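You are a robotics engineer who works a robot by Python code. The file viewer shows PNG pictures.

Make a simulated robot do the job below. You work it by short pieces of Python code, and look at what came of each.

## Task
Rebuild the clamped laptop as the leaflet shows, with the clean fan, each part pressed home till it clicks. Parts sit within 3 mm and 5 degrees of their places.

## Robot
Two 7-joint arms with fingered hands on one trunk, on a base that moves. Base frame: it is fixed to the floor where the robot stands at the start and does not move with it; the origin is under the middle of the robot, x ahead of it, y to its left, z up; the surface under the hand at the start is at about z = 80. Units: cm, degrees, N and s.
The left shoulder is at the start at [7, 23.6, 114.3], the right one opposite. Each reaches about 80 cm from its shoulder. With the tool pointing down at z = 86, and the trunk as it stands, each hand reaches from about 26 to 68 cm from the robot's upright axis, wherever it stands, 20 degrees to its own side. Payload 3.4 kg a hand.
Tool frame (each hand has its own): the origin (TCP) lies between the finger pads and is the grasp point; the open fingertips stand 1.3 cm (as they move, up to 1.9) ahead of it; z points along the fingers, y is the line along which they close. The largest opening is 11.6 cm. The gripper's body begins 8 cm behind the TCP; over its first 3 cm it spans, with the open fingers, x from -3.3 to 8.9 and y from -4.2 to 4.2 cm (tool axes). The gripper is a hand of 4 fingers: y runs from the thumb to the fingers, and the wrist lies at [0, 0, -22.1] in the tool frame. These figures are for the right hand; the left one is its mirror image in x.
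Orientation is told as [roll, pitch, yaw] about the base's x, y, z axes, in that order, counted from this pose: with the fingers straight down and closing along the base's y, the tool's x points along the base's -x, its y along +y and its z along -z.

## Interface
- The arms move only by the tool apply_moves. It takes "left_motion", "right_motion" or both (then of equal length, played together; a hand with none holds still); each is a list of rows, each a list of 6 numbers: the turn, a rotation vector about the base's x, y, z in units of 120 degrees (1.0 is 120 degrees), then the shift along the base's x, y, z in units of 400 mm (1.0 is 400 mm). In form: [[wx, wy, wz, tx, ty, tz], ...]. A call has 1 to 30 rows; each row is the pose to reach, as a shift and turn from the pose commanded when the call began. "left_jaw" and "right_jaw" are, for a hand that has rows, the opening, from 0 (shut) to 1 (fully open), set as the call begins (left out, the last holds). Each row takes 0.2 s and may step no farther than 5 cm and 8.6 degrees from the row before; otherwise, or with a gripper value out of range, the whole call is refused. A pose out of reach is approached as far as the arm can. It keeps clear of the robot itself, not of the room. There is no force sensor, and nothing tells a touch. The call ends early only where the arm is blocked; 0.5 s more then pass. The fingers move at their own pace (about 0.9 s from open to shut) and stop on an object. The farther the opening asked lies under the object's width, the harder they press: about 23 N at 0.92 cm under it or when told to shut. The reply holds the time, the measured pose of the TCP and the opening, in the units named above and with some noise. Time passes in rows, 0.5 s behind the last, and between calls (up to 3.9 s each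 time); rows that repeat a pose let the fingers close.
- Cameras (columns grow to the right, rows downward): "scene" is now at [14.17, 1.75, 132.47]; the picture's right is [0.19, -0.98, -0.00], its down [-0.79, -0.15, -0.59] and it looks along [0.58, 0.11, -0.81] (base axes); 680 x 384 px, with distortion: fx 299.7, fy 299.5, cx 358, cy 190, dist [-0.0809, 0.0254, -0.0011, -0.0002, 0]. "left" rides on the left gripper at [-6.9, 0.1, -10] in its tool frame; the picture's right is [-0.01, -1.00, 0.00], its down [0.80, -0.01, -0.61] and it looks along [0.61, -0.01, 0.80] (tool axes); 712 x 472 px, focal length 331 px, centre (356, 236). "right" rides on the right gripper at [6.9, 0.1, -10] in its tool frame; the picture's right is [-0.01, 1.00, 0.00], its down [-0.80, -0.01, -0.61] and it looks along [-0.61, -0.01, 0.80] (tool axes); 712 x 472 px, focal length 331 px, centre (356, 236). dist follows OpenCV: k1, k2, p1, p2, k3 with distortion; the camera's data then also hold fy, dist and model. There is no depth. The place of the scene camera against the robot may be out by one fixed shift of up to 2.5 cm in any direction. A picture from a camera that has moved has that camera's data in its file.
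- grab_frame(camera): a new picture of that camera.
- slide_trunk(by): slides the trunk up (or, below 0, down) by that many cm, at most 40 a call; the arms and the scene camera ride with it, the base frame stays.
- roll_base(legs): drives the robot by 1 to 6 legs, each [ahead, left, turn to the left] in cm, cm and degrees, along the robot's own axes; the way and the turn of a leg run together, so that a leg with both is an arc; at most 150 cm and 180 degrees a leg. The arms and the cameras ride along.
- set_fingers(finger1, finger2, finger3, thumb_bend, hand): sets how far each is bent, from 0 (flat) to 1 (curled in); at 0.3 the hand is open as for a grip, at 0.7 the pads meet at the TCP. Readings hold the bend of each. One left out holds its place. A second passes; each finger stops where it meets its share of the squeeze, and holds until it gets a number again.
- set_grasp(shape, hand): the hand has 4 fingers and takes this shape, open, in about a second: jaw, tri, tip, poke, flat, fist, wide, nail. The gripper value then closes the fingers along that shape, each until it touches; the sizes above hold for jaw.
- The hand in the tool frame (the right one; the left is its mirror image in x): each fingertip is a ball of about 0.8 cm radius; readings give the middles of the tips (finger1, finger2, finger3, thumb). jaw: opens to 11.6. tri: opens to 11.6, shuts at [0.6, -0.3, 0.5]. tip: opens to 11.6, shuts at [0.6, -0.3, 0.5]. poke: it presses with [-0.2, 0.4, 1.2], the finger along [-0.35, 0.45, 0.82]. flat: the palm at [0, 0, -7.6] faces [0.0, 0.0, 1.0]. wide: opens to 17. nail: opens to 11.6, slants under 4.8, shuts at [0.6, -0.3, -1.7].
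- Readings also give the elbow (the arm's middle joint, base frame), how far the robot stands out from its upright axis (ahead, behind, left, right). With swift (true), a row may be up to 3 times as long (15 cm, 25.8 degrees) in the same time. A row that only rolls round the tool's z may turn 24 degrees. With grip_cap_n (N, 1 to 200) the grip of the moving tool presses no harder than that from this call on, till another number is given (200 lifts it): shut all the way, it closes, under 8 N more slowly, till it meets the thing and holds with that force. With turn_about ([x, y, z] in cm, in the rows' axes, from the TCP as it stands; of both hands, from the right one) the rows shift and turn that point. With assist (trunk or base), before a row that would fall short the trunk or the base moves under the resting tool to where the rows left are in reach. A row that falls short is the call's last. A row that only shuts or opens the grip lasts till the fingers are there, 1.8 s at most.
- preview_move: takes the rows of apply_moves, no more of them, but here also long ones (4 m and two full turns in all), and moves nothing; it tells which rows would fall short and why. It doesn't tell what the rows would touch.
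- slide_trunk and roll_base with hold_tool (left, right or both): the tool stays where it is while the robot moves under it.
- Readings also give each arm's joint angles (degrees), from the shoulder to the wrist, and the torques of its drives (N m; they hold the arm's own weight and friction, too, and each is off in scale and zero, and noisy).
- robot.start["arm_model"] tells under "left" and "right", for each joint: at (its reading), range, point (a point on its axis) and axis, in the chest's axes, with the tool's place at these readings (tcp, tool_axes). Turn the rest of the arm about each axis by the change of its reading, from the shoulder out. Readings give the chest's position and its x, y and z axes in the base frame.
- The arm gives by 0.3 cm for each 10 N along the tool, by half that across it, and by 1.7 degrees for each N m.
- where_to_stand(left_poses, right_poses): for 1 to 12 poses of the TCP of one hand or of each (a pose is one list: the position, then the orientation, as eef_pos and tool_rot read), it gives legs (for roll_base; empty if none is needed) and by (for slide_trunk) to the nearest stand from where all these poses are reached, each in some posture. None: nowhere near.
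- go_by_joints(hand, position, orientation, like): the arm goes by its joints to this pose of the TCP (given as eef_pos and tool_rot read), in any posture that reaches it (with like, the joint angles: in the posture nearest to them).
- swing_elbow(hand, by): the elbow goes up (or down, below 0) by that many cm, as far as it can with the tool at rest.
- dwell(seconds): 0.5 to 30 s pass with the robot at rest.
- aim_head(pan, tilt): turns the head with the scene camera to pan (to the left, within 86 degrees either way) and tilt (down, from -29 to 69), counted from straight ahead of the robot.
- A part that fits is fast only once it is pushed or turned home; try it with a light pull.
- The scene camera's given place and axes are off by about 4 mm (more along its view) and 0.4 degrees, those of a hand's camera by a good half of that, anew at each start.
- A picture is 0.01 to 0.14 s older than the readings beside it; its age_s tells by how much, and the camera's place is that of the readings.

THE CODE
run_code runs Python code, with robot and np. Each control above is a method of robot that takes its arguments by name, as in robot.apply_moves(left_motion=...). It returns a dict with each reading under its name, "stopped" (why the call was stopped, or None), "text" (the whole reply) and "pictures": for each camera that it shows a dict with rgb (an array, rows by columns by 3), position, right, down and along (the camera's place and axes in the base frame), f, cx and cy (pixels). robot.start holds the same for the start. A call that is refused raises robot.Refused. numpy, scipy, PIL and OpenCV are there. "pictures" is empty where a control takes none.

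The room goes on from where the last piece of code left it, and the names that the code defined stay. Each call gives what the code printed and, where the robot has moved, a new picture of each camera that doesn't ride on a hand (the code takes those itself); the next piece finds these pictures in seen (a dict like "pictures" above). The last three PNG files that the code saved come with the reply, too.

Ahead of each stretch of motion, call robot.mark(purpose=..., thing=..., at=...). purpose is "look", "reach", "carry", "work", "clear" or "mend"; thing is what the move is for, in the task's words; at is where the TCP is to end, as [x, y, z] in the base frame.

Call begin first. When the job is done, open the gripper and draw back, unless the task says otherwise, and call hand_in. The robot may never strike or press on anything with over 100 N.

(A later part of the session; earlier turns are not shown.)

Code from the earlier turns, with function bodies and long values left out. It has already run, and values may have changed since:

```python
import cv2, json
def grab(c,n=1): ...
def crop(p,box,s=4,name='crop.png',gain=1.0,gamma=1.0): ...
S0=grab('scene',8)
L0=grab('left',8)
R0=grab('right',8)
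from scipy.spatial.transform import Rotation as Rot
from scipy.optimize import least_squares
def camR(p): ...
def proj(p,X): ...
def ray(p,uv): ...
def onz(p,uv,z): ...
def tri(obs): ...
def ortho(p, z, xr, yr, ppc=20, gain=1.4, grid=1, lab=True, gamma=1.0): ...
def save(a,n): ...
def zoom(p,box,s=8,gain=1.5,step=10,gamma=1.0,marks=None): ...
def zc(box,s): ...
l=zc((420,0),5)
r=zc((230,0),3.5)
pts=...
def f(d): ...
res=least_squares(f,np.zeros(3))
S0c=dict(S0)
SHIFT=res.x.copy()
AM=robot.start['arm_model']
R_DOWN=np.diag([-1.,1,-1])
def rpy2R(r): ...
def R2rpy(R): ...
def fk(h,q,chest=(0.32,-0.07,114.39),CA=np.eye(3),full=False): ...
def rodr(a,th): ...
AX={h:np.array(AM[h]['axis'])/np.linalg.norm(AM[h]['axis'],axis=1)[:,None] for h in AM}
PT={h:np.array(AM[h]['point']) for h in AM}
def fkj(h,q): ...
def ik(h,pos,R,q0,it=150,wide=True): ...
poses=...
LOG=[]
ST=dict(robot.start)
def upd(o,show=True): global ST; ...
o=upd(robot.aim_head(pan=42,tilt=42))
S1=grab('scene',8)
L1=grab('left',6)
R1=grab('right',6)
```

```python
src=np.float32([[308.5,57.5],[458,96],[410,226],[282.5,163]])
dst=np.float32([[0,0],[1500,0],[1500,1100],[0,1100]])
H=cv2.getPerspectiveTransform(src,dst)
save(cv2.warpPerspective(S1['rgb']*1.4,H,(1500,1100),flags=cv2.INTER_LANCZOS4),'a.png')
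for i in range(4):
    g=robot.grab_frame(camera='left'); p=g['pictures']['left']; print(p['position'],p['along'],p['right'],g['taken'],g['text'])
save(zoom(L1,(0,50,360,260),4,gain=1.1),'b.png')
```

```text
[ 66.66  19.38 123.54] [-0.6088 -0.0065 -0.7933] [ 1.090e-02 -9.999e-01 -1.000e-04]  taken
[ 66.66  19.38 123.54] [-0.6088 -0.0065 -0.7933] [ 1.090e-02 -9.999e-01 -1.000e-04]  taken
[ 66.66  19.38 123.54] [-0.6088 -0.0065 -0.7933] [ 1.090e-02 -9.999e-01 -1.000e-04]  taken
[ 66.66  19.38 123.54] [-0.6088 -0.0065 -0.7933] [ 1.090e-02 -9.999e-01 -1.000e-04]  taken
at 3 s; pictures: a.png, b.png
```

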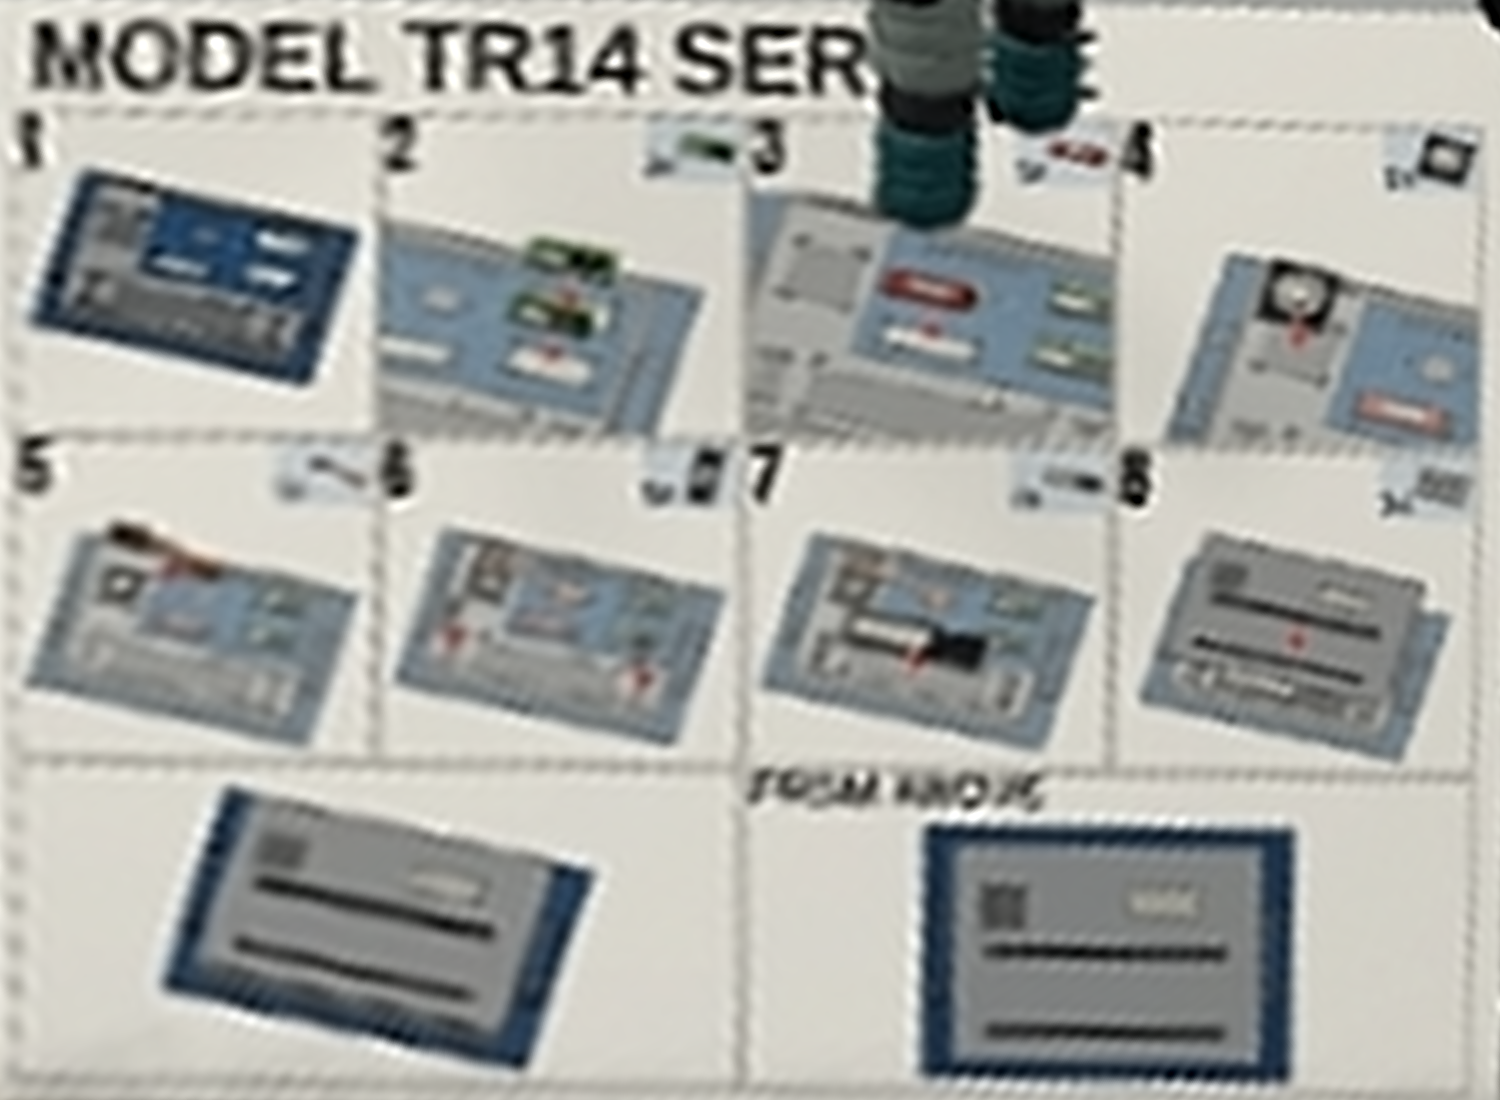

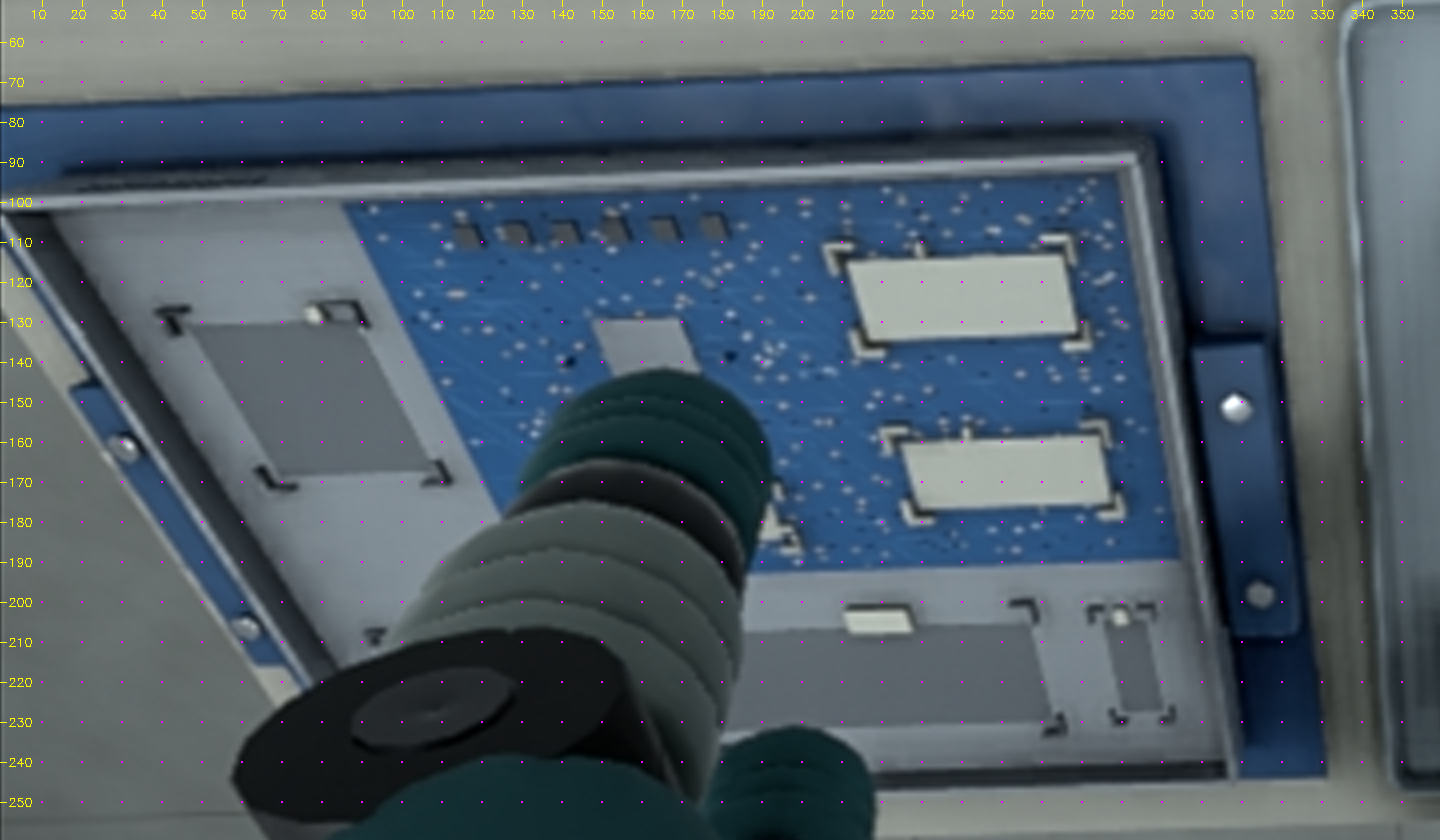

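```python
from scipy.spatial.transform import Slerp
from scipy.interpolate import PchipInterpolator
def pose(h,o=None):
    o=o or ST
    return np.array(o[h+'_eef_pos'],float),rpy2R(o[h+'_tool_rot'])
def path(p0,R0,wps,n=None,vmax=4.2,wmax=7.8,ease=True,nmin=2):
    # wps: list of (pos, rpy); orientation interpolated in rpy (unwrapped as given)
    r0=R2rpy(R0); r1=np.array(wps[0][1],float)
    if len(wps[0])>2: r0[2]=wps[0][2]+((r0[2]-wps[0][2]+180)%360-180)
    K=np.array([np.r_[p0,r0]]+[np.r_[w[0],w[1]] for w in wps],float)
    d=np.maximum(np.linalg.norm(np.diff(K[:,:3],axis=0),axis=1)/vmax,np.linalg.norm(np.diff(K[:,3:],axis=0),axis=1)/wmax)+1e-6
    s=np.r_[0,np.cumsum(d)]; f=PchipInterpolator(s/s[-1],K)
    N=n or max(nmin,int(np.ceil(s[-1])))
    while True:
        t=np.arange(1,N+1)/N
        if ease and N>3:
            a=min(0.3,1.5/N); v=1/(1-a)
            t=np.where(t<a,v*t*t/(2*a),np.where(t>1-a,1-v*(1-t)**2/(2*a),v*(t-a/2)))
        Q=f(t); P=np.vstack([p0,Q[:,:3]]); Rs=[R0]+[rpy2R(q[3:]) for q in Q]
        dp=np.linalg.norm(np.diff(P,axis=0),axis=1).max()
        dw=max(np.degrees(Rot.from_matrix(Rs[i+1]@Rs[i].T).magnitude()) for i in range(N))
        if n or (dp<=min(4.9,vmax*1.15) and dw<=min(8.5,wmax*1.15)): break
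        N+=1
    return [(P[i+1],Rs[i+1]) for i in range(N)]
def rows_of(pl,p0,R0):
    return [list(map(float,np.r_[np.degrees(Rot.from_matrix(R@R0.T).as_rotvec())/120,(p-p0)/40])) for p,R in pl]
CMD={}
def sync(h): CMD[h]=pose(h)
def go(wps,h='left',jaw=None,show=True,hold=0,pre=0,preview=False,kw=None,**k):
    p0,R0=CMD[h]; pl=[(p0,R0)]*pre+path(p0,R0,wps,**k); pl+= [pl[-1]]*hold
    if preview:
        print(len(pl),robot.preview_move(**{h+'_motion':rows_of(pl[:30],p0,R0)})['text']); return
    assert len(pl)<=30,len(pl)
    a={h+'_motion':rows_of(pl,p0,R0)}
    if jaw is not None: a[h+'_jaw']=float(jaw)
    a.update(kw or {})
    o=upd(robot.apply_moves(**a),False); CMD[h]=pl[-1]
    if show: rep(h)
    return o
def rep(h='left'):
    o=ST
    print('t',o['t'],'stop',o['stopped'],'| pos',o[h+'_eef_pos'],o[h+'_tool_rot'],'err',(np.array(o[h+'_eef_pos'])-CMD[h][0]).round(2),'w',o[h+'_width'],'\n   q',o[h+'_joint angles'],'tau',o[h+'_joint torques'],'\n   bend',o[h+'_bend'],'tips',o[h+'_fingertips'])
PICS=[]
def snap(c='left',n=4):
    p=grab(c,n)
    if c!='scene':
        p['tcp'],p['R']=pose(c); p['tips']=np.array(ST[c+'_fingertips'])
    p['st']=LOG[-1]; PICS.append(p); return p
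for p,h in ((L0,'left'),(R0,'right')): p['R']=rpy2R(p['rot'])
for p,h in ((L1,'left'),(R1,'right')): p['tcp'],p['R']=pose(h)
sync('left'); sync('right')
plL=path(*CMD['left'],[([46.5,-17.0,91.5],[0,0,-68])])
plR=path(*CMD['right'],[([43,-41,94],[0,0,88])],n=len(plL))
print(len(plL))
print(robot.preview_move(left_motion=rows_of(plL,*CMD['left']),right_motion=rows_of(plR,*CMD['right']))['text'])
print(min(np.linalg.norm(a[0]-b[0]) for a,b in zip(plL,plR)), np.abs(np.diff(np.array(rows_of(plR,*CMD['right']))[:,2])).max()*120)
```

```text
11
every row is in reach
left fingertips at the last pose, as now bent (base frame): [[53.2, -16.3, 91.2], [51.7, -12.8, 91.2], [39.5, -17.8, 91.1], [40.9, -21.3, 91.1]]
right fingertips at the last pose, as now bent (base frame): [[36.3, -42.7, 93.5], [36.4, -39.0, 93.5], [49.6, -39.4, 93.5], [49.5, -43.2, 93.5]]
24.382370680473223 9.25263133209436
at 3 s; pictures: scene
```

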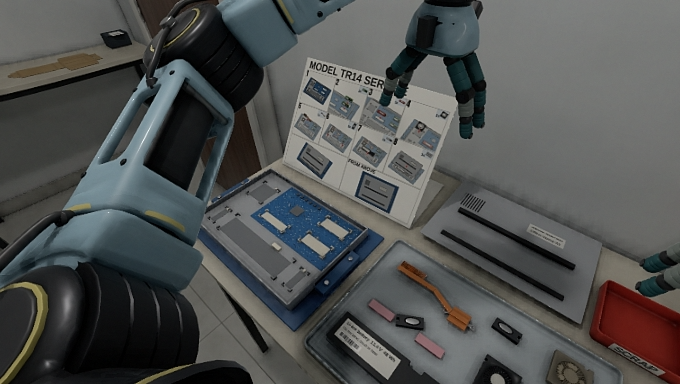

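```python
robot.mark(purpose='reach',thing='memory module',at=[46.5,-17.0,91.5])
o=upd(robot.set_grasp(shape='nail',hand='left'),False); rep()
Ln=snap('left')
plL=path(*CMD['left'],[([46.5,-17.0,91.5],[0,0,-68])],n=13)
plR=path(*CMD['right'],[([43,-41,94],[0,0,88])],n=13)
o=upd(robot.apply_moves(left_motion=rows_of(plL,*CMD['left']),right_motion=rows_of(plR,*CMD['right']),left_jaw=0.36),False)
CMD['left']=plL[-1]; CMD['right']=plR[-1]; rep(); rep('right')
L2=snap('left'); R2=snap('right'); S2=snap('scene',6)
save(zoom(Ln,(0,0,712,472),1.5,step=0),'a.png')
save(zoom(L2,(0,0,712,472),2,step=50,gain=1.3),'b.png')
save(zoom(R2,(0,0,712,472),2,step=50,gain=1.6),'c.png')
```

```text
t 4.2 stop None | pos [59.74, 19.3, 113.27] [-0.1, 0.2, 0.0] err [0. 0. 0.] w 11.58 
   q [110.4, 45.8, -80.8, 81.7, -78.3, 115.3, -50.4] tau [10.3, -0.92, 6.02, 0.86, 0.17, -0.18, -0.24] 
   bend [0.3, 0.3, 0.3, 0.3] tips [[-1.89, 6.58, 0.58], [1.92, 6.64, 0.56], [1.86, -6.64, 0.49], [-1.96, -6.57, 0.58]]
t 8.1 stop None | pos [46.3, -17.06, 91.64] [-0.2, 0.0, -67.8] err [-0.2  -0.06  0.14] w 4.17 
   q [96.8, -1.1, -96.7, 91.4, -83.2, 82.9, -66.2] tau [9.35, 1.03, 6.82, 0.64, 0.14, -0.23, -0.29] 
   bend [0.6, 0.6, 0.6, 0.48] tips [[-1.86, 2.7, -1.45], [1.92, 2.71, -1.46], [1.84, -2.68, -1.5], [-1.85, -2.68, -1.51]]
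t 8.1 stop None | pos [42.96, -41.04, 93.96] [-0.1, 0.0, 87.9] err [-0.04 -0.04 -0.04] w 11.59 
   q [82.4, 95.2, -78.5, 134.6, -87.0, 92.3, 41.7] tau [3.33, 2.22, 5.35, -0.18, -0.03, 0.04, -0.05] 
   bend [0.3, 0.3, 0.3, 0.3] tips [[1.91, 6.66, 0.51], [-1.9, 6.61, 0.46], [-1.98, -6.53, 0.45], [1.95, -6.61, 0.54]]
at 8 s; pictures: scene, a.png, b.png, c.png
```

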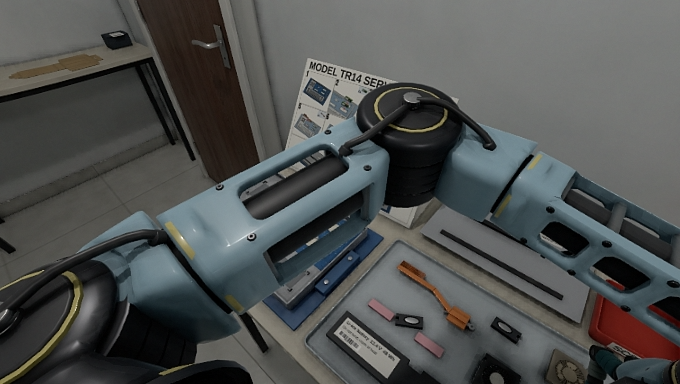

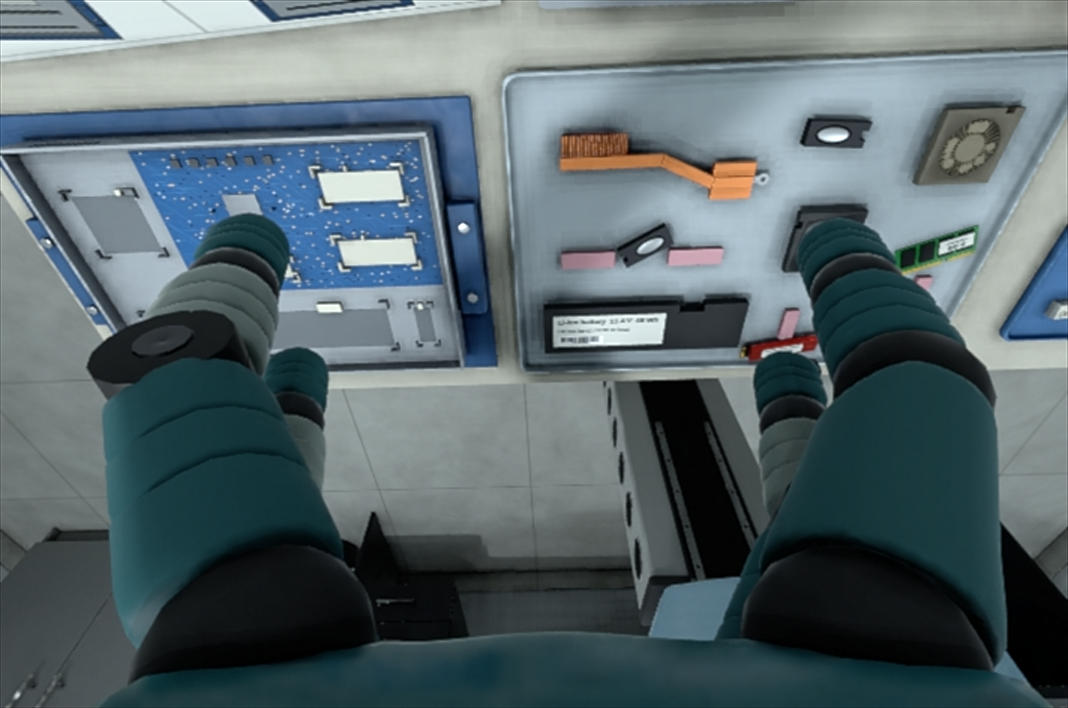

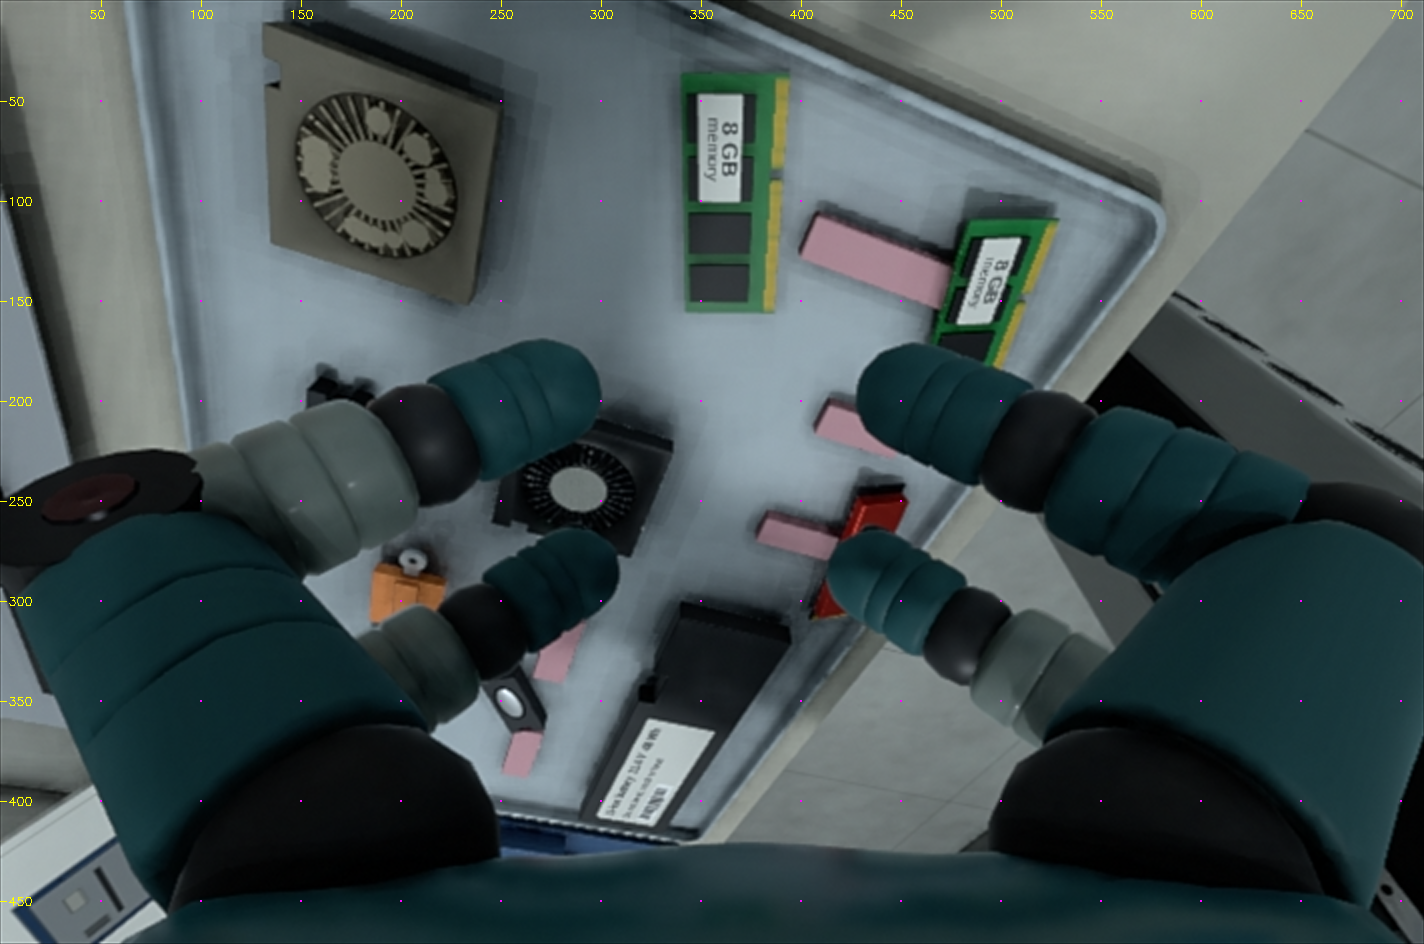

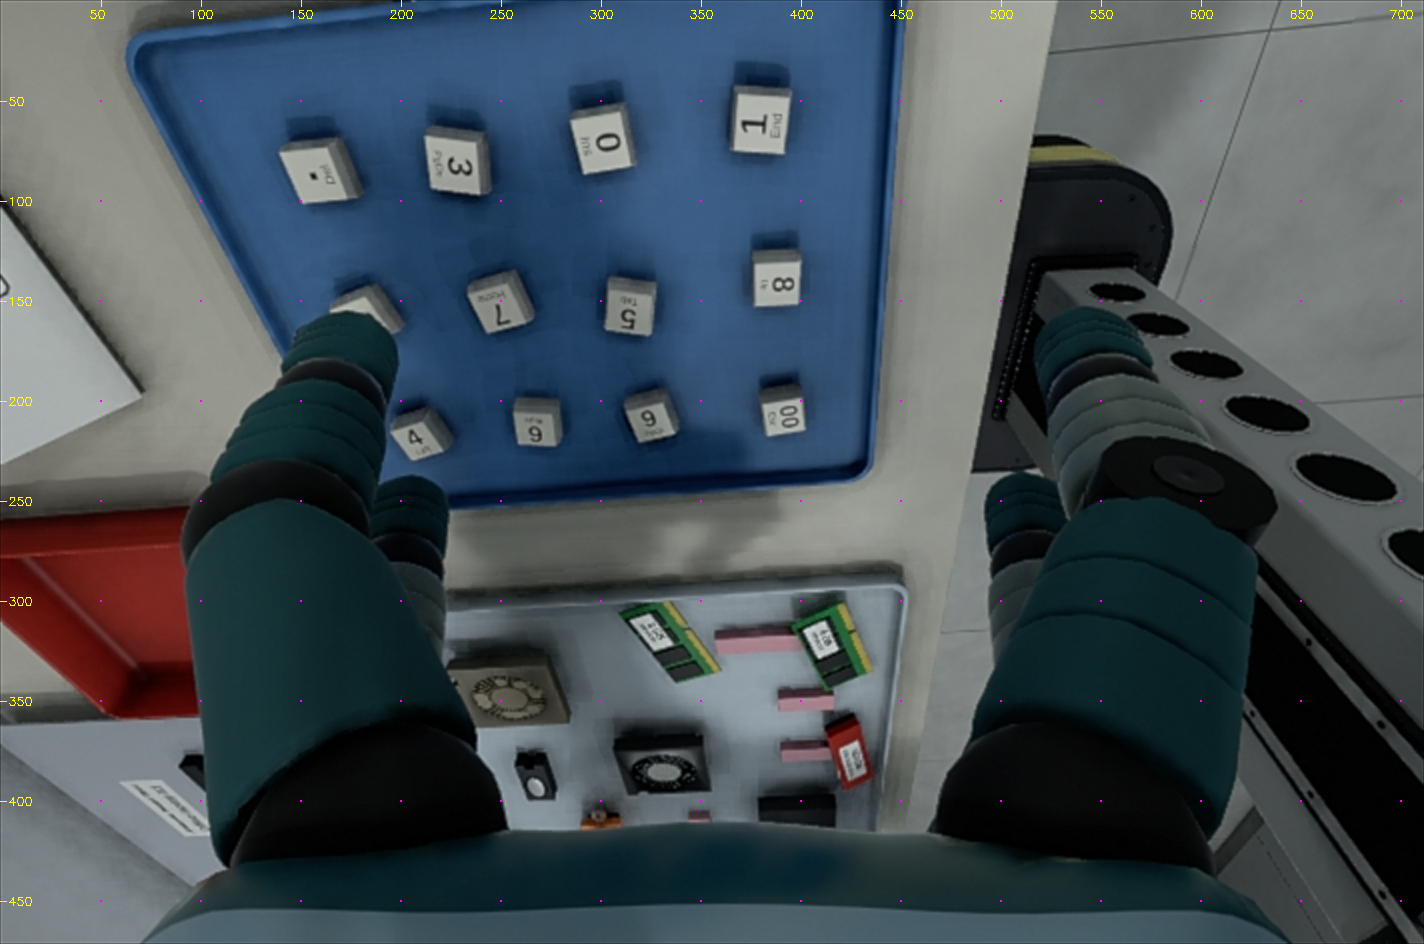

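```python
from scipy.ndimage import map_coordinates, gaussian_filter, gaussian_filter1d
def chan(p,kind):
    a=p['rgb'].astype(np.float32)
    key='_c'+kind
    if key not in p:
        r,g,b=a[...,0],a[...,1],a[...,2]
        p[key]={'lum':a.mean(2),'blue':b,'red':r,'green':g,'yel':(r+g)/2-b,'rg':r-g,'gr':g-r,'rb':r-b}[kind]
    return p[key]
def edge_pts(p,a,b,kind='lum',pol=0,w=3,t0=.12,t1=.88,n=None):
    # pol +1: brighter on the left-normal side (normal = (dy,-dx)); returns subpixel points and strengths
    a=np.asarray(a,float); b=np.asarray(b,float); d=b-a; L=np.linalg.norm(d); d/=L; nr=np.array([d[1],-d[0]])
    n=n or max(4,int(L*(t1-t0)/1.5)); C=a+np.outer(np.linspace(t0,t1,n),b-a)
    s=np.arange(-w-1.5,w+1.5+1e-6,.125); Q=C[:,None]+s[None,:,None]*nr
    if kind=='rgb':
        g=np.sqrt(sum(gaussian_filter1d(map_coordinates(p['rgb'][...,c],[Q[...,1],Q[...,0]],order=1,mode='nearest'),5,axis=1,order=1)**2 for c in range(3)))*8
    else:
        v=map_coordinates(chan(p,kind),[Q[...,1],Q[...,0]],order=1,mode='nearest')
        g=gaussian_filter1d(v,5,axis=1,order=1)*8; g=np.abs(g) if pol==0 else g*pol
    g[:,np.abs(s)>w]=-1e9
    i=g.argmax(1); st=g[np.arange(n),i]
    E=C+s[i][:,None]*nr
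    Hh,Ww=p['rgb'].shape[:2]
    ok=(np.abs(s[i])<w-.1)&(E[:,0]>1)&(E[:,0]<Ww-2)&(E[:,1]>1)&(E[:,1]<Hh-2)
    return E[ok],st[ok]
def fit_line(E,st):
    w=np.clip(st,1e-3,None); w=np.minimum(w,np.median(w)); w0=w.copy()
    best=None; rng=np.random.default_rng(0)
    for k in range(40):
        i,j=rng.choice(len(E),2,replace=False); d=E[i]-E[j]
        if np.linalg.norm(d)<1e-6: continue
        nr=np.array([d[1],-d[0]])/np.linalg.norm(d); r=(E-E[i])@nr; sc=(w0*np.exp(-(r/.5)**2)).sum()
        if best is None or sc>best[0]: best=(sc,r)
    r=best[1]
    for k in range(6):
        w=w0/(1+(r/.4)**2)**2
        c=(E*w[:,None]).sum(0)/w.sum(); _,_,Vt=np.linalg.svd((E-c)*np.sqrt(w)[:,None],full_matrices=False); nr=Vt[1]; r=(E-c)@nr
    return np.r_[nr,-nr@c]
def fit_quad(p,Q,kind='lum',pol=1,ws=(3,1.5)):
    # pol +1: inside brighter
    Q=np.array(Q,float); n=len(Q)
    for w in ws:
        ar=sum(Q[i,0]*Q[(i+1)%n,1]-Q[(i+1)%n,0]*Q[i,1] for i in range(n))
        sg=-np.sign(ar)
        Ls=[fit_line(*edge_pts(p,Q[i],Q[(i+1)%n],kind,pol*sg,w)) for i in range(n)]
        Q=np.array([np.cross(Ls[i-1],Ls[i]) for i in range(n)]); Q=Q[:,:2]/Q[:,2:]
    return Q
def rect(c,yaw,dx,dy,roll=0,pitch=0):
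    R=Rot.from_euler('xyz',[roll,pitch,yaw],degrees=True).as_matrix()
    return np.array(c)+np.array([[1,1,0],[1,-1,0],[-1,-1,0],[-1,1,0]])*[dx/2,dy/2,0]@R.T   # FL, FR, NR, NL
def tile(ims,ncol):
    H=max(i.shape[0] for i in ims); W=max(i.shape[1] for i in ims); nr=-(-len(ims)//ncol)
    o=np.zeros((nr*H,ncol*W,3),np.uint8)
    for k,i in enumerate(ims): o[k//ncol*H:k//ncol*H+i.shape[0],k%ncol*W:k%ncol*W+i.shape[1]]=i
    return o
def around(p,Qs,size=380,pad=8,gain=1.4,step=0,gamma=1.0):
    A=np.vstack([np.atleast_2d(q) for q in Qs]); c=(A.min(0)+A.max(0))/2; h=int((A.max(0)-A.min(0)).max()/2+pad)
    return zoom(p,(int(c[0])-h,int(c[1])-h,int(c[0])+h,int(c[1])+h),size/(2*h),gain=gain,step=step,marks=Qs,gamma=gamma)
q=fit_quad(L2,[(342.5,155),(341,36),(394,36),(386,155)],'blue',-1)
print(q); 
for z in (80.6,80.8,81.0): 
    X=np.array([onz(L2,u,z) for u in q]); print(z,X.mean(0).round(2),np.linalg.norm(X-np.roll(X,1,0),axis=1).round(2))
X=np.array([onz(L2,u,80.9) for u in q]); ims=[]; QQ={}
for nm,p in (('L2',L2),('R2',R2),('R0',R0),('L1',L1)):
    try:
        qq=fit_quad(p,proj(p,X),'blue',-1,(4,2,1.5)); QQ[nm]=qq; ims.append(around(p,[qq],700,gain=1.7))
    except Exception as e: print(nm,e)
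save(tile(ims,2),'a.png')
for i in range(4): print(tri([(L2,QQ['L2'][i]),(R2,QQ['R2'][i]),(R0,QQ['R0'][i])]))
```

```text
[[342.05165557 156.08327039]
 [340.01513867  35.70215251]
 [394.70664404  33.72074403]
 [386.20850234 156.10813853]]
80.6 [ 46.19 -18.32  80.6 ] [2.99 7.   2.99 7.1 ]
80.8 [ 46.22 -18.37  80.8 ] [2.96 6.94 2.96 7.04]
81.0 [ 46.25 -18.42  81.  ] [2.93 6.87 2.93 6.97]
(array([ 46.33424292, -14.65318688,  80.52745318]), [array([-0.41, -3.08]), array([1.39, 0.89]), array([0.93, 0.73])])
(array([ 49.10180795, -21.14875752,  80.03881822]), [array([-2.18, -6.48]), array([4.21, 0.66]), array([1.45, 2.16])])
(array([ 45.53400529, -22.5775322 ,  81.03763269]), [array([14.5 , -0.97]), array([ 4.74, -1.27]), array([ 6.52, 13.54])])
(array([ 43.77070596, -15.63141682,  80.552832  ]), [array([-4.  , -1.93]), array([-1.32,  1.41]), array([-1.32, -5.4 ])])
at 8 s; pictures: a.png
```

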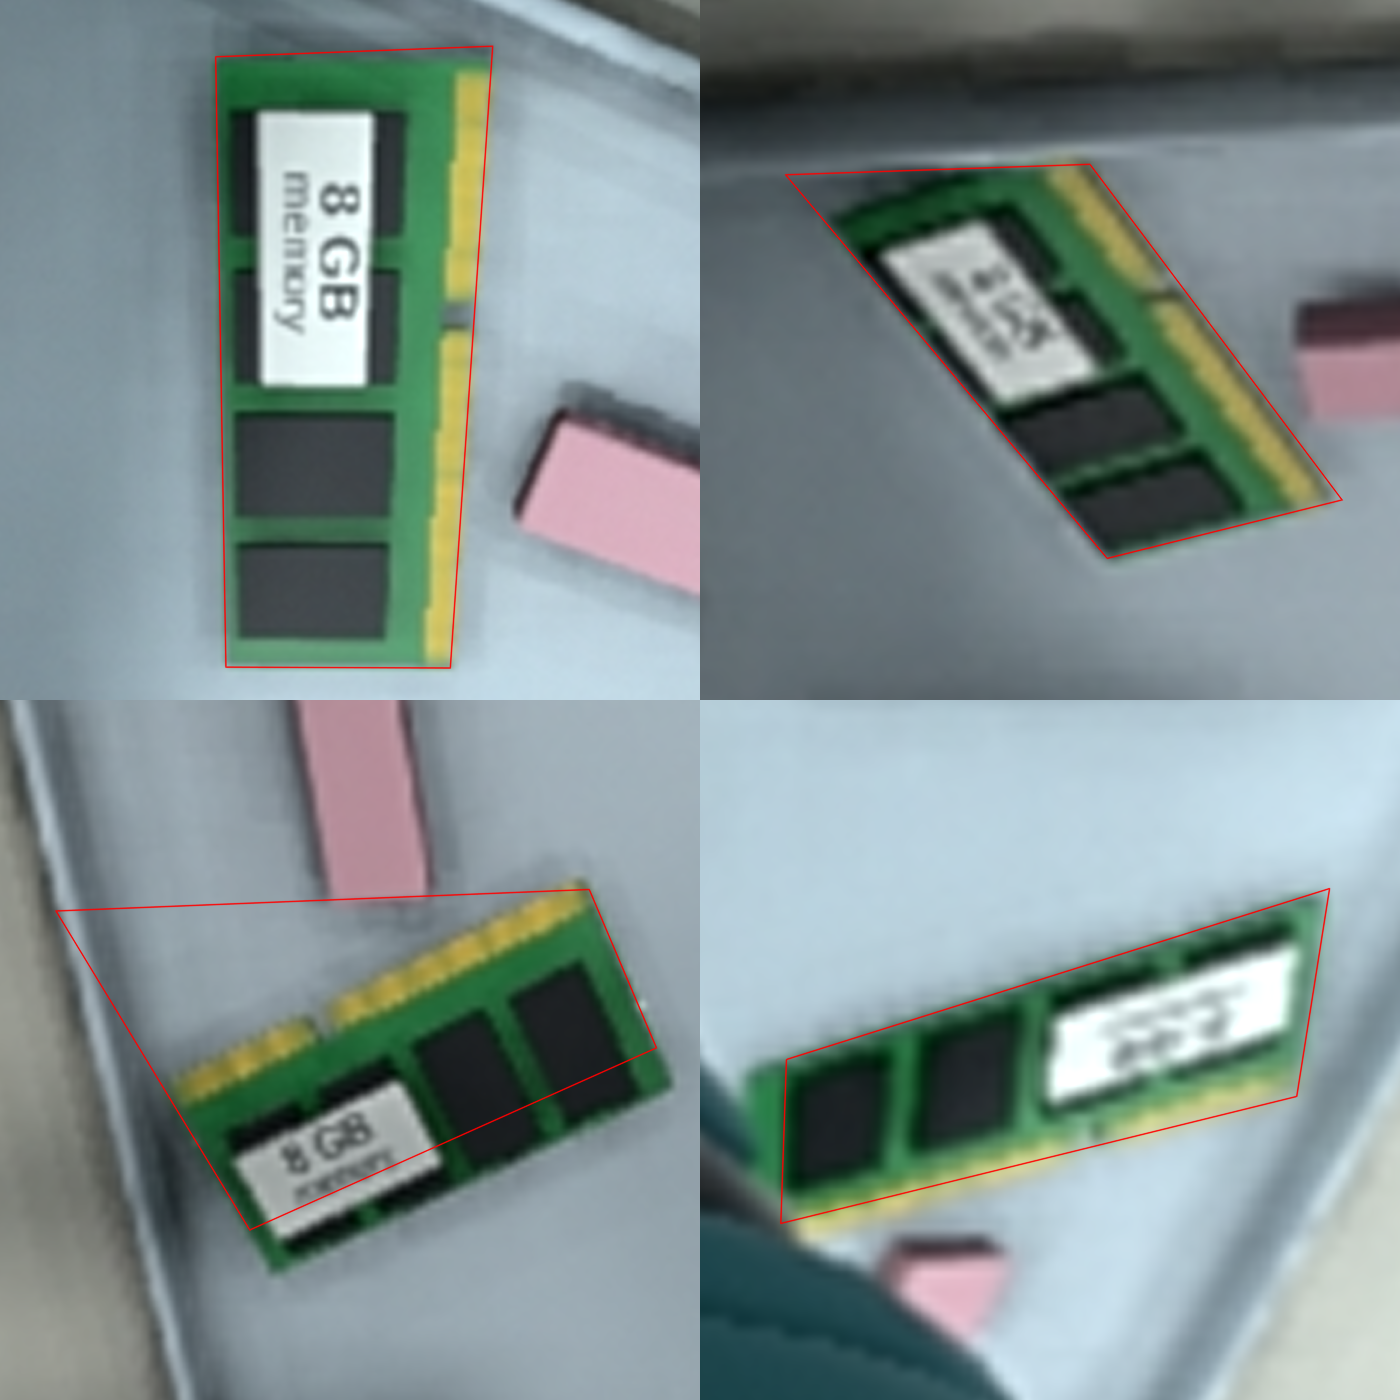

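```python
h2=zc((0,0),2)
V={'L0':L0,'R0':R0,'L1':L1,'R1':R1,'L2':L2,'R2':R2}
OBS={}
def ob(v,k,uv,sig=1.0): OBS[(v,k)]=(np.array(uv,float),sig)
for k,(a,b,c) in pts.items(): ob('L0',k,a); ob('R0',k,b)
for k,u in dict(hub=(579,489),dhub=(378,177),spkA=(508,703),ear=(412,561),r1c=(720,149),r2c=(987,281)).items(): ob('L2',k,h2(*u))
for k,u in dict(hub=(656,772),dhub=(505,697),spkB=(536,787),r1c=(657,633),r2c=(825,637)).items(): ob('R2',k,h2(*u))
for k,u in dict(dhub=(773,146),spkB=(991,163),ear=(1106,80)).items(): ob('R1',k,h2(*u))
for k,u in dict(dhub=(1294,194),spkB=(1110,179),ear=(1016,239),spkA=(868,328),r1c=(1275,324)).items(): ob('L1',k,h2(*u))
ob('R0','dhub',r(325,592)); ob('R0','spkB',r(653,606)); ob('R0','r1c',r(164,308)); ob('L0','r2c',l(1375,796))
HE={'left':np.zeros(6),'right':np.zeros(6),'scene':np.r_[SHIFT,0,0,0]}
VN={}; XP={}
def cal(p,he=None,vn=None):
    nm=p['name']; he=HE[nm] if he is None else he
    R=camR(p); q={k:v for k,v in p.items()}
    if nm=='scene':
        pos=p['position']+he[:3]
    else:
        pos=p['position']+R.T@he[:3]
    R=Rot.from_rotvec(np.radians(he[3:6])).as_matrix()@R
    if vn is not None:
        pos=pos+vn[:3]; R=R@Rot.from_rotvec(np.radians(vn[3:])).as_matrix().T
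    q['position']=pos; q['right'],q['down'],q['along']=R
    return q
def C(v): return cal(V[v],None,VN.get(v))
def BA(sp=0.06,sr=0.1,verbose=True):
    global XP
    from scipy.sparse import lil_matrix
    keys=sorted({k for v,k in OBS if sum(1 for vv,kk in OBS if kk==k)>1}); vs=sorted({v for v,k in OBS if k in keys})
    cams=['left','right','scene']
    X0=[tri([(C(v),OBS[(v,kk)][0]) for v,kk in OBS if kk==k])[0] for k in keys]
    x0=np.r_[np.concatenate([HE[c] for c in cams]),np.concatenate([VN.get(v,np.zeros(6)) for v in vs]),np.ravel(X0)]
    nv=len(vs); idx={v:[i for i,k in enumerate(keys) if (v,k) in OBS] for v in vs}
    U={v:np.array([OBS[(v,keys[i])][0] for i in idx[v]]) for v in vs}; SG={v:np.array([OBS[(v,keys[i])][1] for i in idx[v]])[:,None] for v in vs}
    def f(x):
        he={c:x[6*i:6*i+6] for i,c in enumerate(cams)}; vn=x[18:18+6*nv].reshape(-1,6); X=x[18+6*nv:].reshape(-1,3)
        e=[((proj(cal(V[v],he[V[v]['name']],vn[j]),X[idx[v]])-U[v])/SG[v]).ravel() for j,v in enumerate(vs)]
        e=np.concatenate(e); e=np.sign(e)*np.sqrt(2*4*(np.sqrt(1+e*e/4)-1)+1e-12)
        return np.r_[e,he['left']/([.2]*3+[.25]*3),he['right']/([.2]*3+[.25]*3),he['scene']/([1.5]*3+[.4]*3),(vn/np.array([([sp]*3+[sr]*3) if V[v]['name']!='scene' else [.4]*3+[.3]*3 for v in vs])).ravel()]
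    res=least_squares(f,x0,x_scale=0.1,max_nfev=30); x=res.x
    for i,c in enumerate(cams): HE[c]=x[6*i:6*i+6]
    for j,v in enumerate(vs): VN[v]=x[18+6*j:24+6*j]
    X=x[18+6*nv:].reshape(-1,3); XP={k:X[i] for i,k in enumerate(keys)}
    cov=np.linalg.inv(res.jac.T@res.jac); sd=np.sqrt(np.diag(cov))
    if verbose:
        for i,c in enumerate(cams): print(c,HE[c].round(2),'+-',sd[6*i:6*i+6].round(2))
        for v in vs:
            e=proj(C(v),X[idx[v]])-U[v]; w=np.abs(e).max(1).argmax(); print(v,len(e),VN[v].round(2),'rms',np.sqrt((e**2).mean()).round(2),'worst',keys[idx[v][w]],e[w].round(1))
np.set_printoptions(suppress=True,linewidth=170)
BA()
for k in XP: print(k,XP[k].round(2))
```

```text
left [-0.15 -0.12  0.08 -0.15  0.1  -0.04] +- [0.12 0.14 0.15 0.19 0.15 0.16]
right [-0.09 -0.05 -0.21 -0.09 -0.09  0.05] +- [0.14 0.15 0.15 0.18 0.18 0.16]
scene [-0.  0. -0. -0. -0.  0.] +- [1.5 1.5 1.5 0.4 0.4 0.4]
L0 16 [-0.01  0.01 -0.01  0.03  0.01 -0.01] rms 0.22 worst ear [-0.3  0.5]
L1 5 [ 0.01 -0.02 -0.   -0.04 -0.02 -0.01] rms 0.54 worst ear [ 0.9 -0.6]
L2 6 [ 0.02  0.   -0.   -0.01 -0.02 -0.  ] rms 0.42 worst hub [-0.8 -0.6]
R0 18 [-0.05  0.03  0.    0.06  0.08 -0.01] rms 0.23 worst r1c [-0.1 -0.7]
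R1 3 [ 0.02 -0.03  0.   -0.05 -0.03  0.  ] rms 0.73 worst dhub [-1.1  1.3]
R2 5 [ 0.    0.01  0.    0.03 -0.    0.03] rms 1.45 worst hub [3.6 0.6]
batFR [41.72 -1.59 81.86]
dhub [ 56.13 -15.44  81.56]
ear [53.33  0.17 81.13]
hub [47.88 -6.83 81.67]
p1_FR [46.41 11.81 80.74]
p1_NL [44.61 16.66 80.66]
p2_FR [46.85  1.77 80.53]
p2_NL [45.07  6.6  80.7 ]
p2_NR [45.27  1.59 80.59]
p5_FL [ 43.99 -17.79  80.45]
pipeNL [54.05 17.17 81.52]
plateFR [54.79  1.17 81.3 ]
plateNR [51.79  0.85 81.16]
r1c [ 47.38 -19.65  80.62]
r2c [ 38.18 -19.54  81.26]
ram1_FL [ 46.52 -14.57  80.26]
ram1_NL [ 43.84 -15.62  80.34]
spkA [47.26  8.73 81.27]
spkB [56.89 -4.35 81.12]
at 8 s; pictures: none, as the robot has not moved
```

```python
del OBS[('R2','hub')]
QUAD={}
def quad_from(name,v,uvs,z): QUAD[name]=np.array([onz(C(v),u,z) for u in uvs])
def addq(name,views,kind='lum',pol=1,sig=0.4,ws=(2.5,1.5),size=300,gain=1.4):
    ims=[]
    X=np.array([XP[f'{name}{i}'] for i in range(4)]) if f'{name}0' in XP else QUAD[name]
    for v in views:
        try: q=fit_quad(V[v],proj(C(v),X),kind,pol,ws)
        except Exception as e: print(name,v,e); continue
        for i in range(4): ob(v,f'{name}{i}',q[i],sig)
        im=around(V[v],[q],size,gain=gain); cv2.putText(im,f'{name} {v}',(4,14),0,.5,(255,255,0),1); ims.append(im)
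    return ims
quad_from('r1l','L2',[h2(698,94),h2(744,94),h2(741,202),h2(698,202)],80.62)
quad_from('r2l','L2',[h2(984,237),h2(1022,239),h2(991,322),h2(954,322)],81.26)
quad_from('batl','L0',[l(24,734),l(457,718),l(425,850),l(12,866)],81.6)
a4=zc((20,0),4)
quad_from('bedA','L0',[a4(935,74),a4(1190,61),a4(1202,173),a4(953,184)],83)
quad_from('bedB','L0',[a4(982,319),a4(1213,309),a4(1223,401),a4(997,411)],83)
quad_from('bedS','L0',[a4(575,396),a4(824,385),a4(838,451),a4(597,461)],83)
b4=zc((0,50),4)
print(tri([(C('L0'),a4(935,74)),(C('L1'),b4(845,261))]),tri([(C('L0'),a4(1223,401)),(C('L1'),b4(1113,503))]))
ims=addq('r1l',['L2','R2','R0','L1'])+addq('r2l',['L2','R2','L0'])+addq('batl',['L0','L1','L2'])+addq('bedA',['L0','L1'],'red')+addq('bedB',['L0','L1'],'red')+addq('bedS',['L0'],'red')
save(tile(ims,5),'a.png')
```

```text
(array([53.88471444, 36.98560419, 82.59215173]), [array([-0.21, -0.14]), array([0.19, 0.1 ])]) (array([45.88075826, 29.95653128, 82.61812225]), [array([-0.11, -0.08]), array([0.1 , 0.06])])
numpy/_core/fromnumeric.py:3860: RuntimeWarning: Mean of empty slice.
  return _methods._mean(a, axis=axis, dtype=dtype,
numpy/_core/_methods.py:144: RuntimeWarning: invalid value encountered in scalar divide
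  ret = ret.dtype.type(ret / rcount)
batl L2 a must be a positive integer unless no samples are taken
at 8 s; pictures: a.png
```

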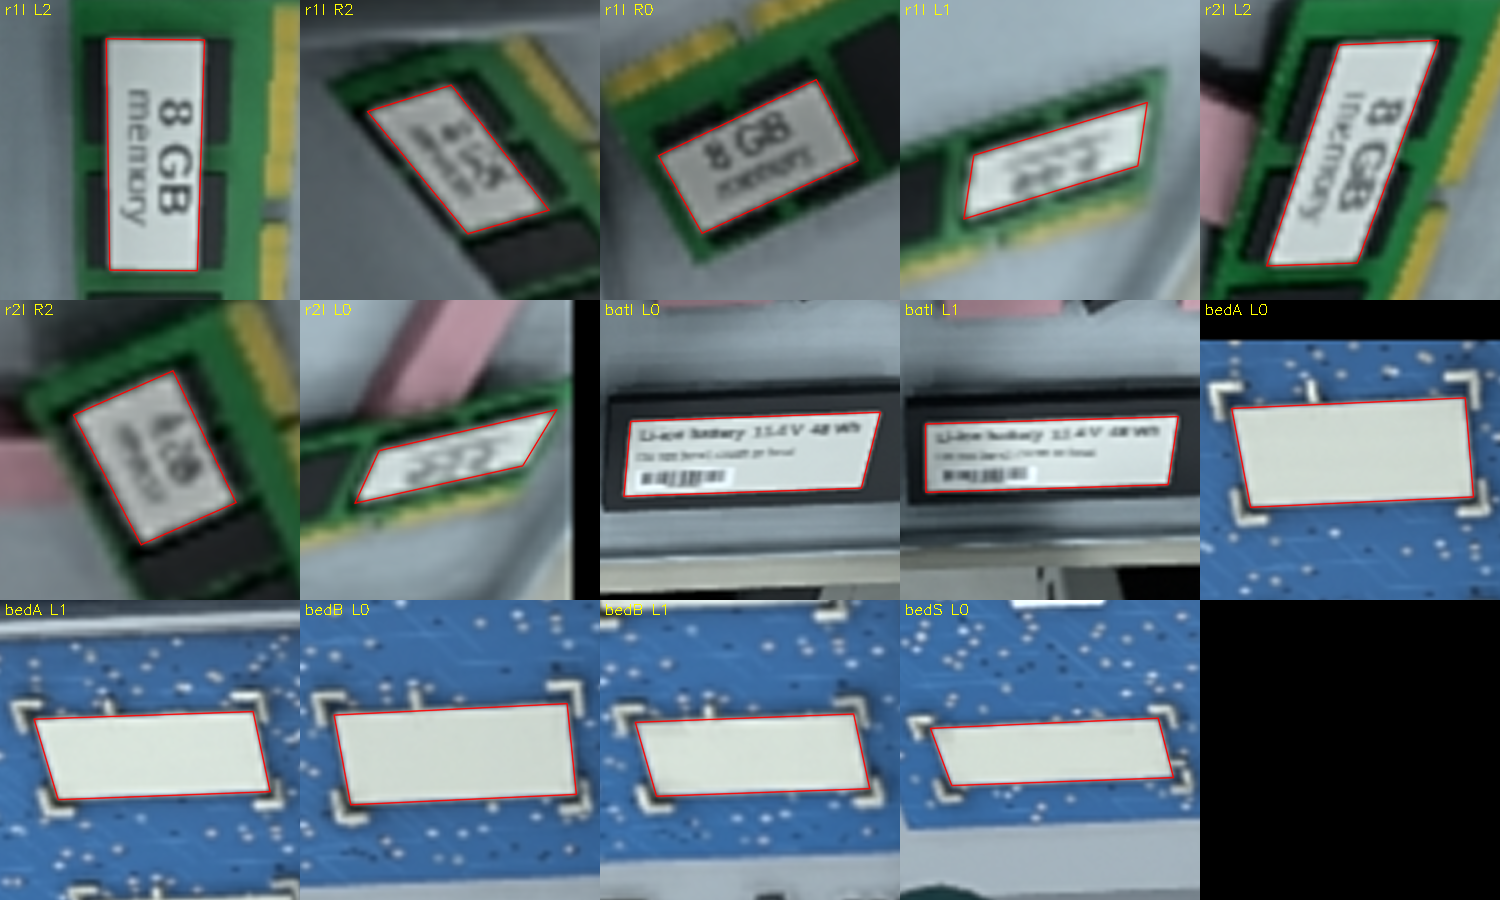

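```python
import warnings; warnings.filterwarnings('ignore')
quad_from('batl','L0',[OBS[('L0',f'batl{i}')][0] for i in range(4)],81.6)
BA()
ims=addq('batl',['L2'])
BA()
for k in sorted(XP): print(k,XP[k].round(2))
# nominal camera in the tool frame
def camtool(p):
    return p['R'].T@(p['position']-p['tcp']), camR(p)@p['R']
CT={}
for h,vs in (('left',[L0,L1,L2]),('right',[R0,R1,R2])):
    cs=[camtool(p) for p in vs]; print([c[0].round(2) for c in cs])
    CT[h]=(np.mean([c[0] for c in cs],0),Rot.from_matrix([c[1] for c in cs]).mean().as_matrix())
def toolcam(p):
    q=dict(p); q['position']=CT[p['name']][0]; q['right'],q['down'],q['along']=CT[p['name']][1]; return cal(q)
def ballpx(q,c,r=0.8):
    d=c-q['position']; D=np.linalg.norm(d); d/=D; a=np.cross(d,[0,1,.1]); a/=np.linalg.norm(a); b=np.cross(d,a)
    t=np.linspace(0,2*np.pi,40)[:,None]; rr=r*np.sqrt(1-r*r/D/D)
    return proj(q,c-d*r*r/D+rr*(np.cos(t)*a+np.sin(t)*b))
q=toolcam(L2)
save(zoom(L2,(200,150,520,340),4.6,gain=2,marks=[ballpx(q,c) for c in L2['tips']],step=20),'a.png')
```

```text
left [-0.18 -0.13  0.16 -0.05  0.06  0.05] +- [0.1  0.13 0.13 0.17 0.13 0.14]
right [-0.03 -0.07 -0.31 -0.1  -0.08 -0.02] +- [0.13 0.14 0.14 0.18 0.17 0.14]
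scene [ 0. -0. -0. -0.  0. -0.] +- [1.5 1.5 1.5 0.4 0.4 0.4]
L0 32 [-0.01  0.01  0.01 -0.    0.03 -0.02] rms 0.17 worst r2c [-0.8 -0.1]
L1 21 [ 0.01 -0.02 -0.02 -0.03 -0.04  0.02] rms 0.28 worst dhub [-0.7  0.9]
L2 14 [ 0.03  0.01 -0.01  0.01 -0.04  0.  ] rms 0.27 worst r2c [ 0.7 -0.2]
R0 22 [-0.05  0.03 -0.01  0.07  0.09 -0.01] rms 0.16 worst ear [0.4 0.3]
R1 3 [ 0.02 -0.03  0.   -0.06 -0.04  0.  ] rms 0.76 worst dhub [-0.9  1.5]
R2 12 [-0.    0.    0.02  0.03  0.    0.01] rms 0.66 worst r1c [-2.2 -0.5]
left [-0.18 -0.15  0.16 -0.    0.06  0.05] +- [0.1  0.13 0.13 0.16 0.13 0.14]
right [-0.02 -0.07 -0.33 -0.1  -0.09 -0.01] +- [0.13 0.14 0.13 0.18 0.17 0.14]
scene [ 0. -0. -0. -0. -0. -0.] +- [1.5 1.5 1.5 0.4 0.4 0.4]
L0 32 [-0.01  0.02  0.02  0.01  0.03 -0.01] rms 0.17 worst r2c [-0.8 -0.1]
L1 21 [ 0.01 -0.03 -0.04 -0.03 -0.07 -0.01] rms 0.26 worst dhub [-0.7  0.9]
L2 18 [ 0.02  0.01  0.    0.04 -0.02  0.01] rms 0.23 worst r2c [ 0.7 -0.2]
R0 22 [-0.05  0.03 -0.01  0.08  0.09 -0.01] rms 0.17 worst ear [0.4 0.3]
R1 3 [ 0.03 -0.03  0.   -0.06 -0.04  0.  ] rms 0.77 worst dhub [-0.9  1.6]
R2 12 [ 0.    0.    0.02  0.03 -0.    0.01] rms 0.67 worst r1c [-2.2 -0.5]
batFR [41.63 -1.5  81.95]
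batl0 [39.87 17.47 82.09]
batl1 [40.37  6.32 82.02]
batl2 [36.66  6.14 82.02]
batl3 [36.1  17.29 81.99]
bedA0 [53.67 37.09 82.28]
bedA1 [53.99 30.45 82.36]
bedA2 [51.54 30.35 82.28]
bedA3 [51.23 36.95 82.35]
bedB0 [47.74 36.82 82.25]
bedB1 [48.1  30.2  82.29]
bedB2 [45.67 30.05 82.33]
bedB3 [45.32 36.69 82.34]
dhub [ 56.1  -15.34  81.53]
ear [53.26  0.27 81.16]
hub [47.79 -6.74 81.72]
p1_FR [46.32 11.88 80.86]
p1_NL [44.52 16.72 80.81]
p2_FR [46.76  1.86 80.62]
p2_NL [44.98  6.69 80.8 ]
p2_NR [45.18  1.68 80.68]
p5_FL [ 43.9  -17.71  80.49]
pipeNL [53.93 17.24 81.64]
plateFR [54.69  1.27 81.36]
plateNR [51.69  0.95 81.23]
r1c [ 47.36 -19.56  80.58]
r1l0 [ 48.51 -20.61  80.61]
r1l1 [ 47.33 -21.09  80.62]
r1l2 [ 46.24 -18.44  80.62]
r1l3 [ 47.41 -17.97  80.63]
r2c [ 38.16 -19.46  81.24]
r2l0 [ 39.28 -20.52  81.58]
r2l1 [ 38.06 -20.95  81.27]
r2l2 [ 37.13 -18.26  81.13]
r2l3 [ 38.32 -17.84  81.38]
ram1_FL [ 46.44 -14.49  80.29]
ram1_NL [ 43.75 -15.53  80.38]
spkA [47.18  8.81 81.34]
spkB [56.86 -4.25 81.12]
[array([ -6.96,   0.03, -10.23]), array([ -6.88,   0.06, -10.29]), array([ -6.91,   0.14, -10.04])]
[array([  6.74,  -0.02, -10.22]), array([ 6.81,  0.  , -9.92]), array([  7.01,  -0.04, -10.05])]
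at 8 s; pictures: a.png
```

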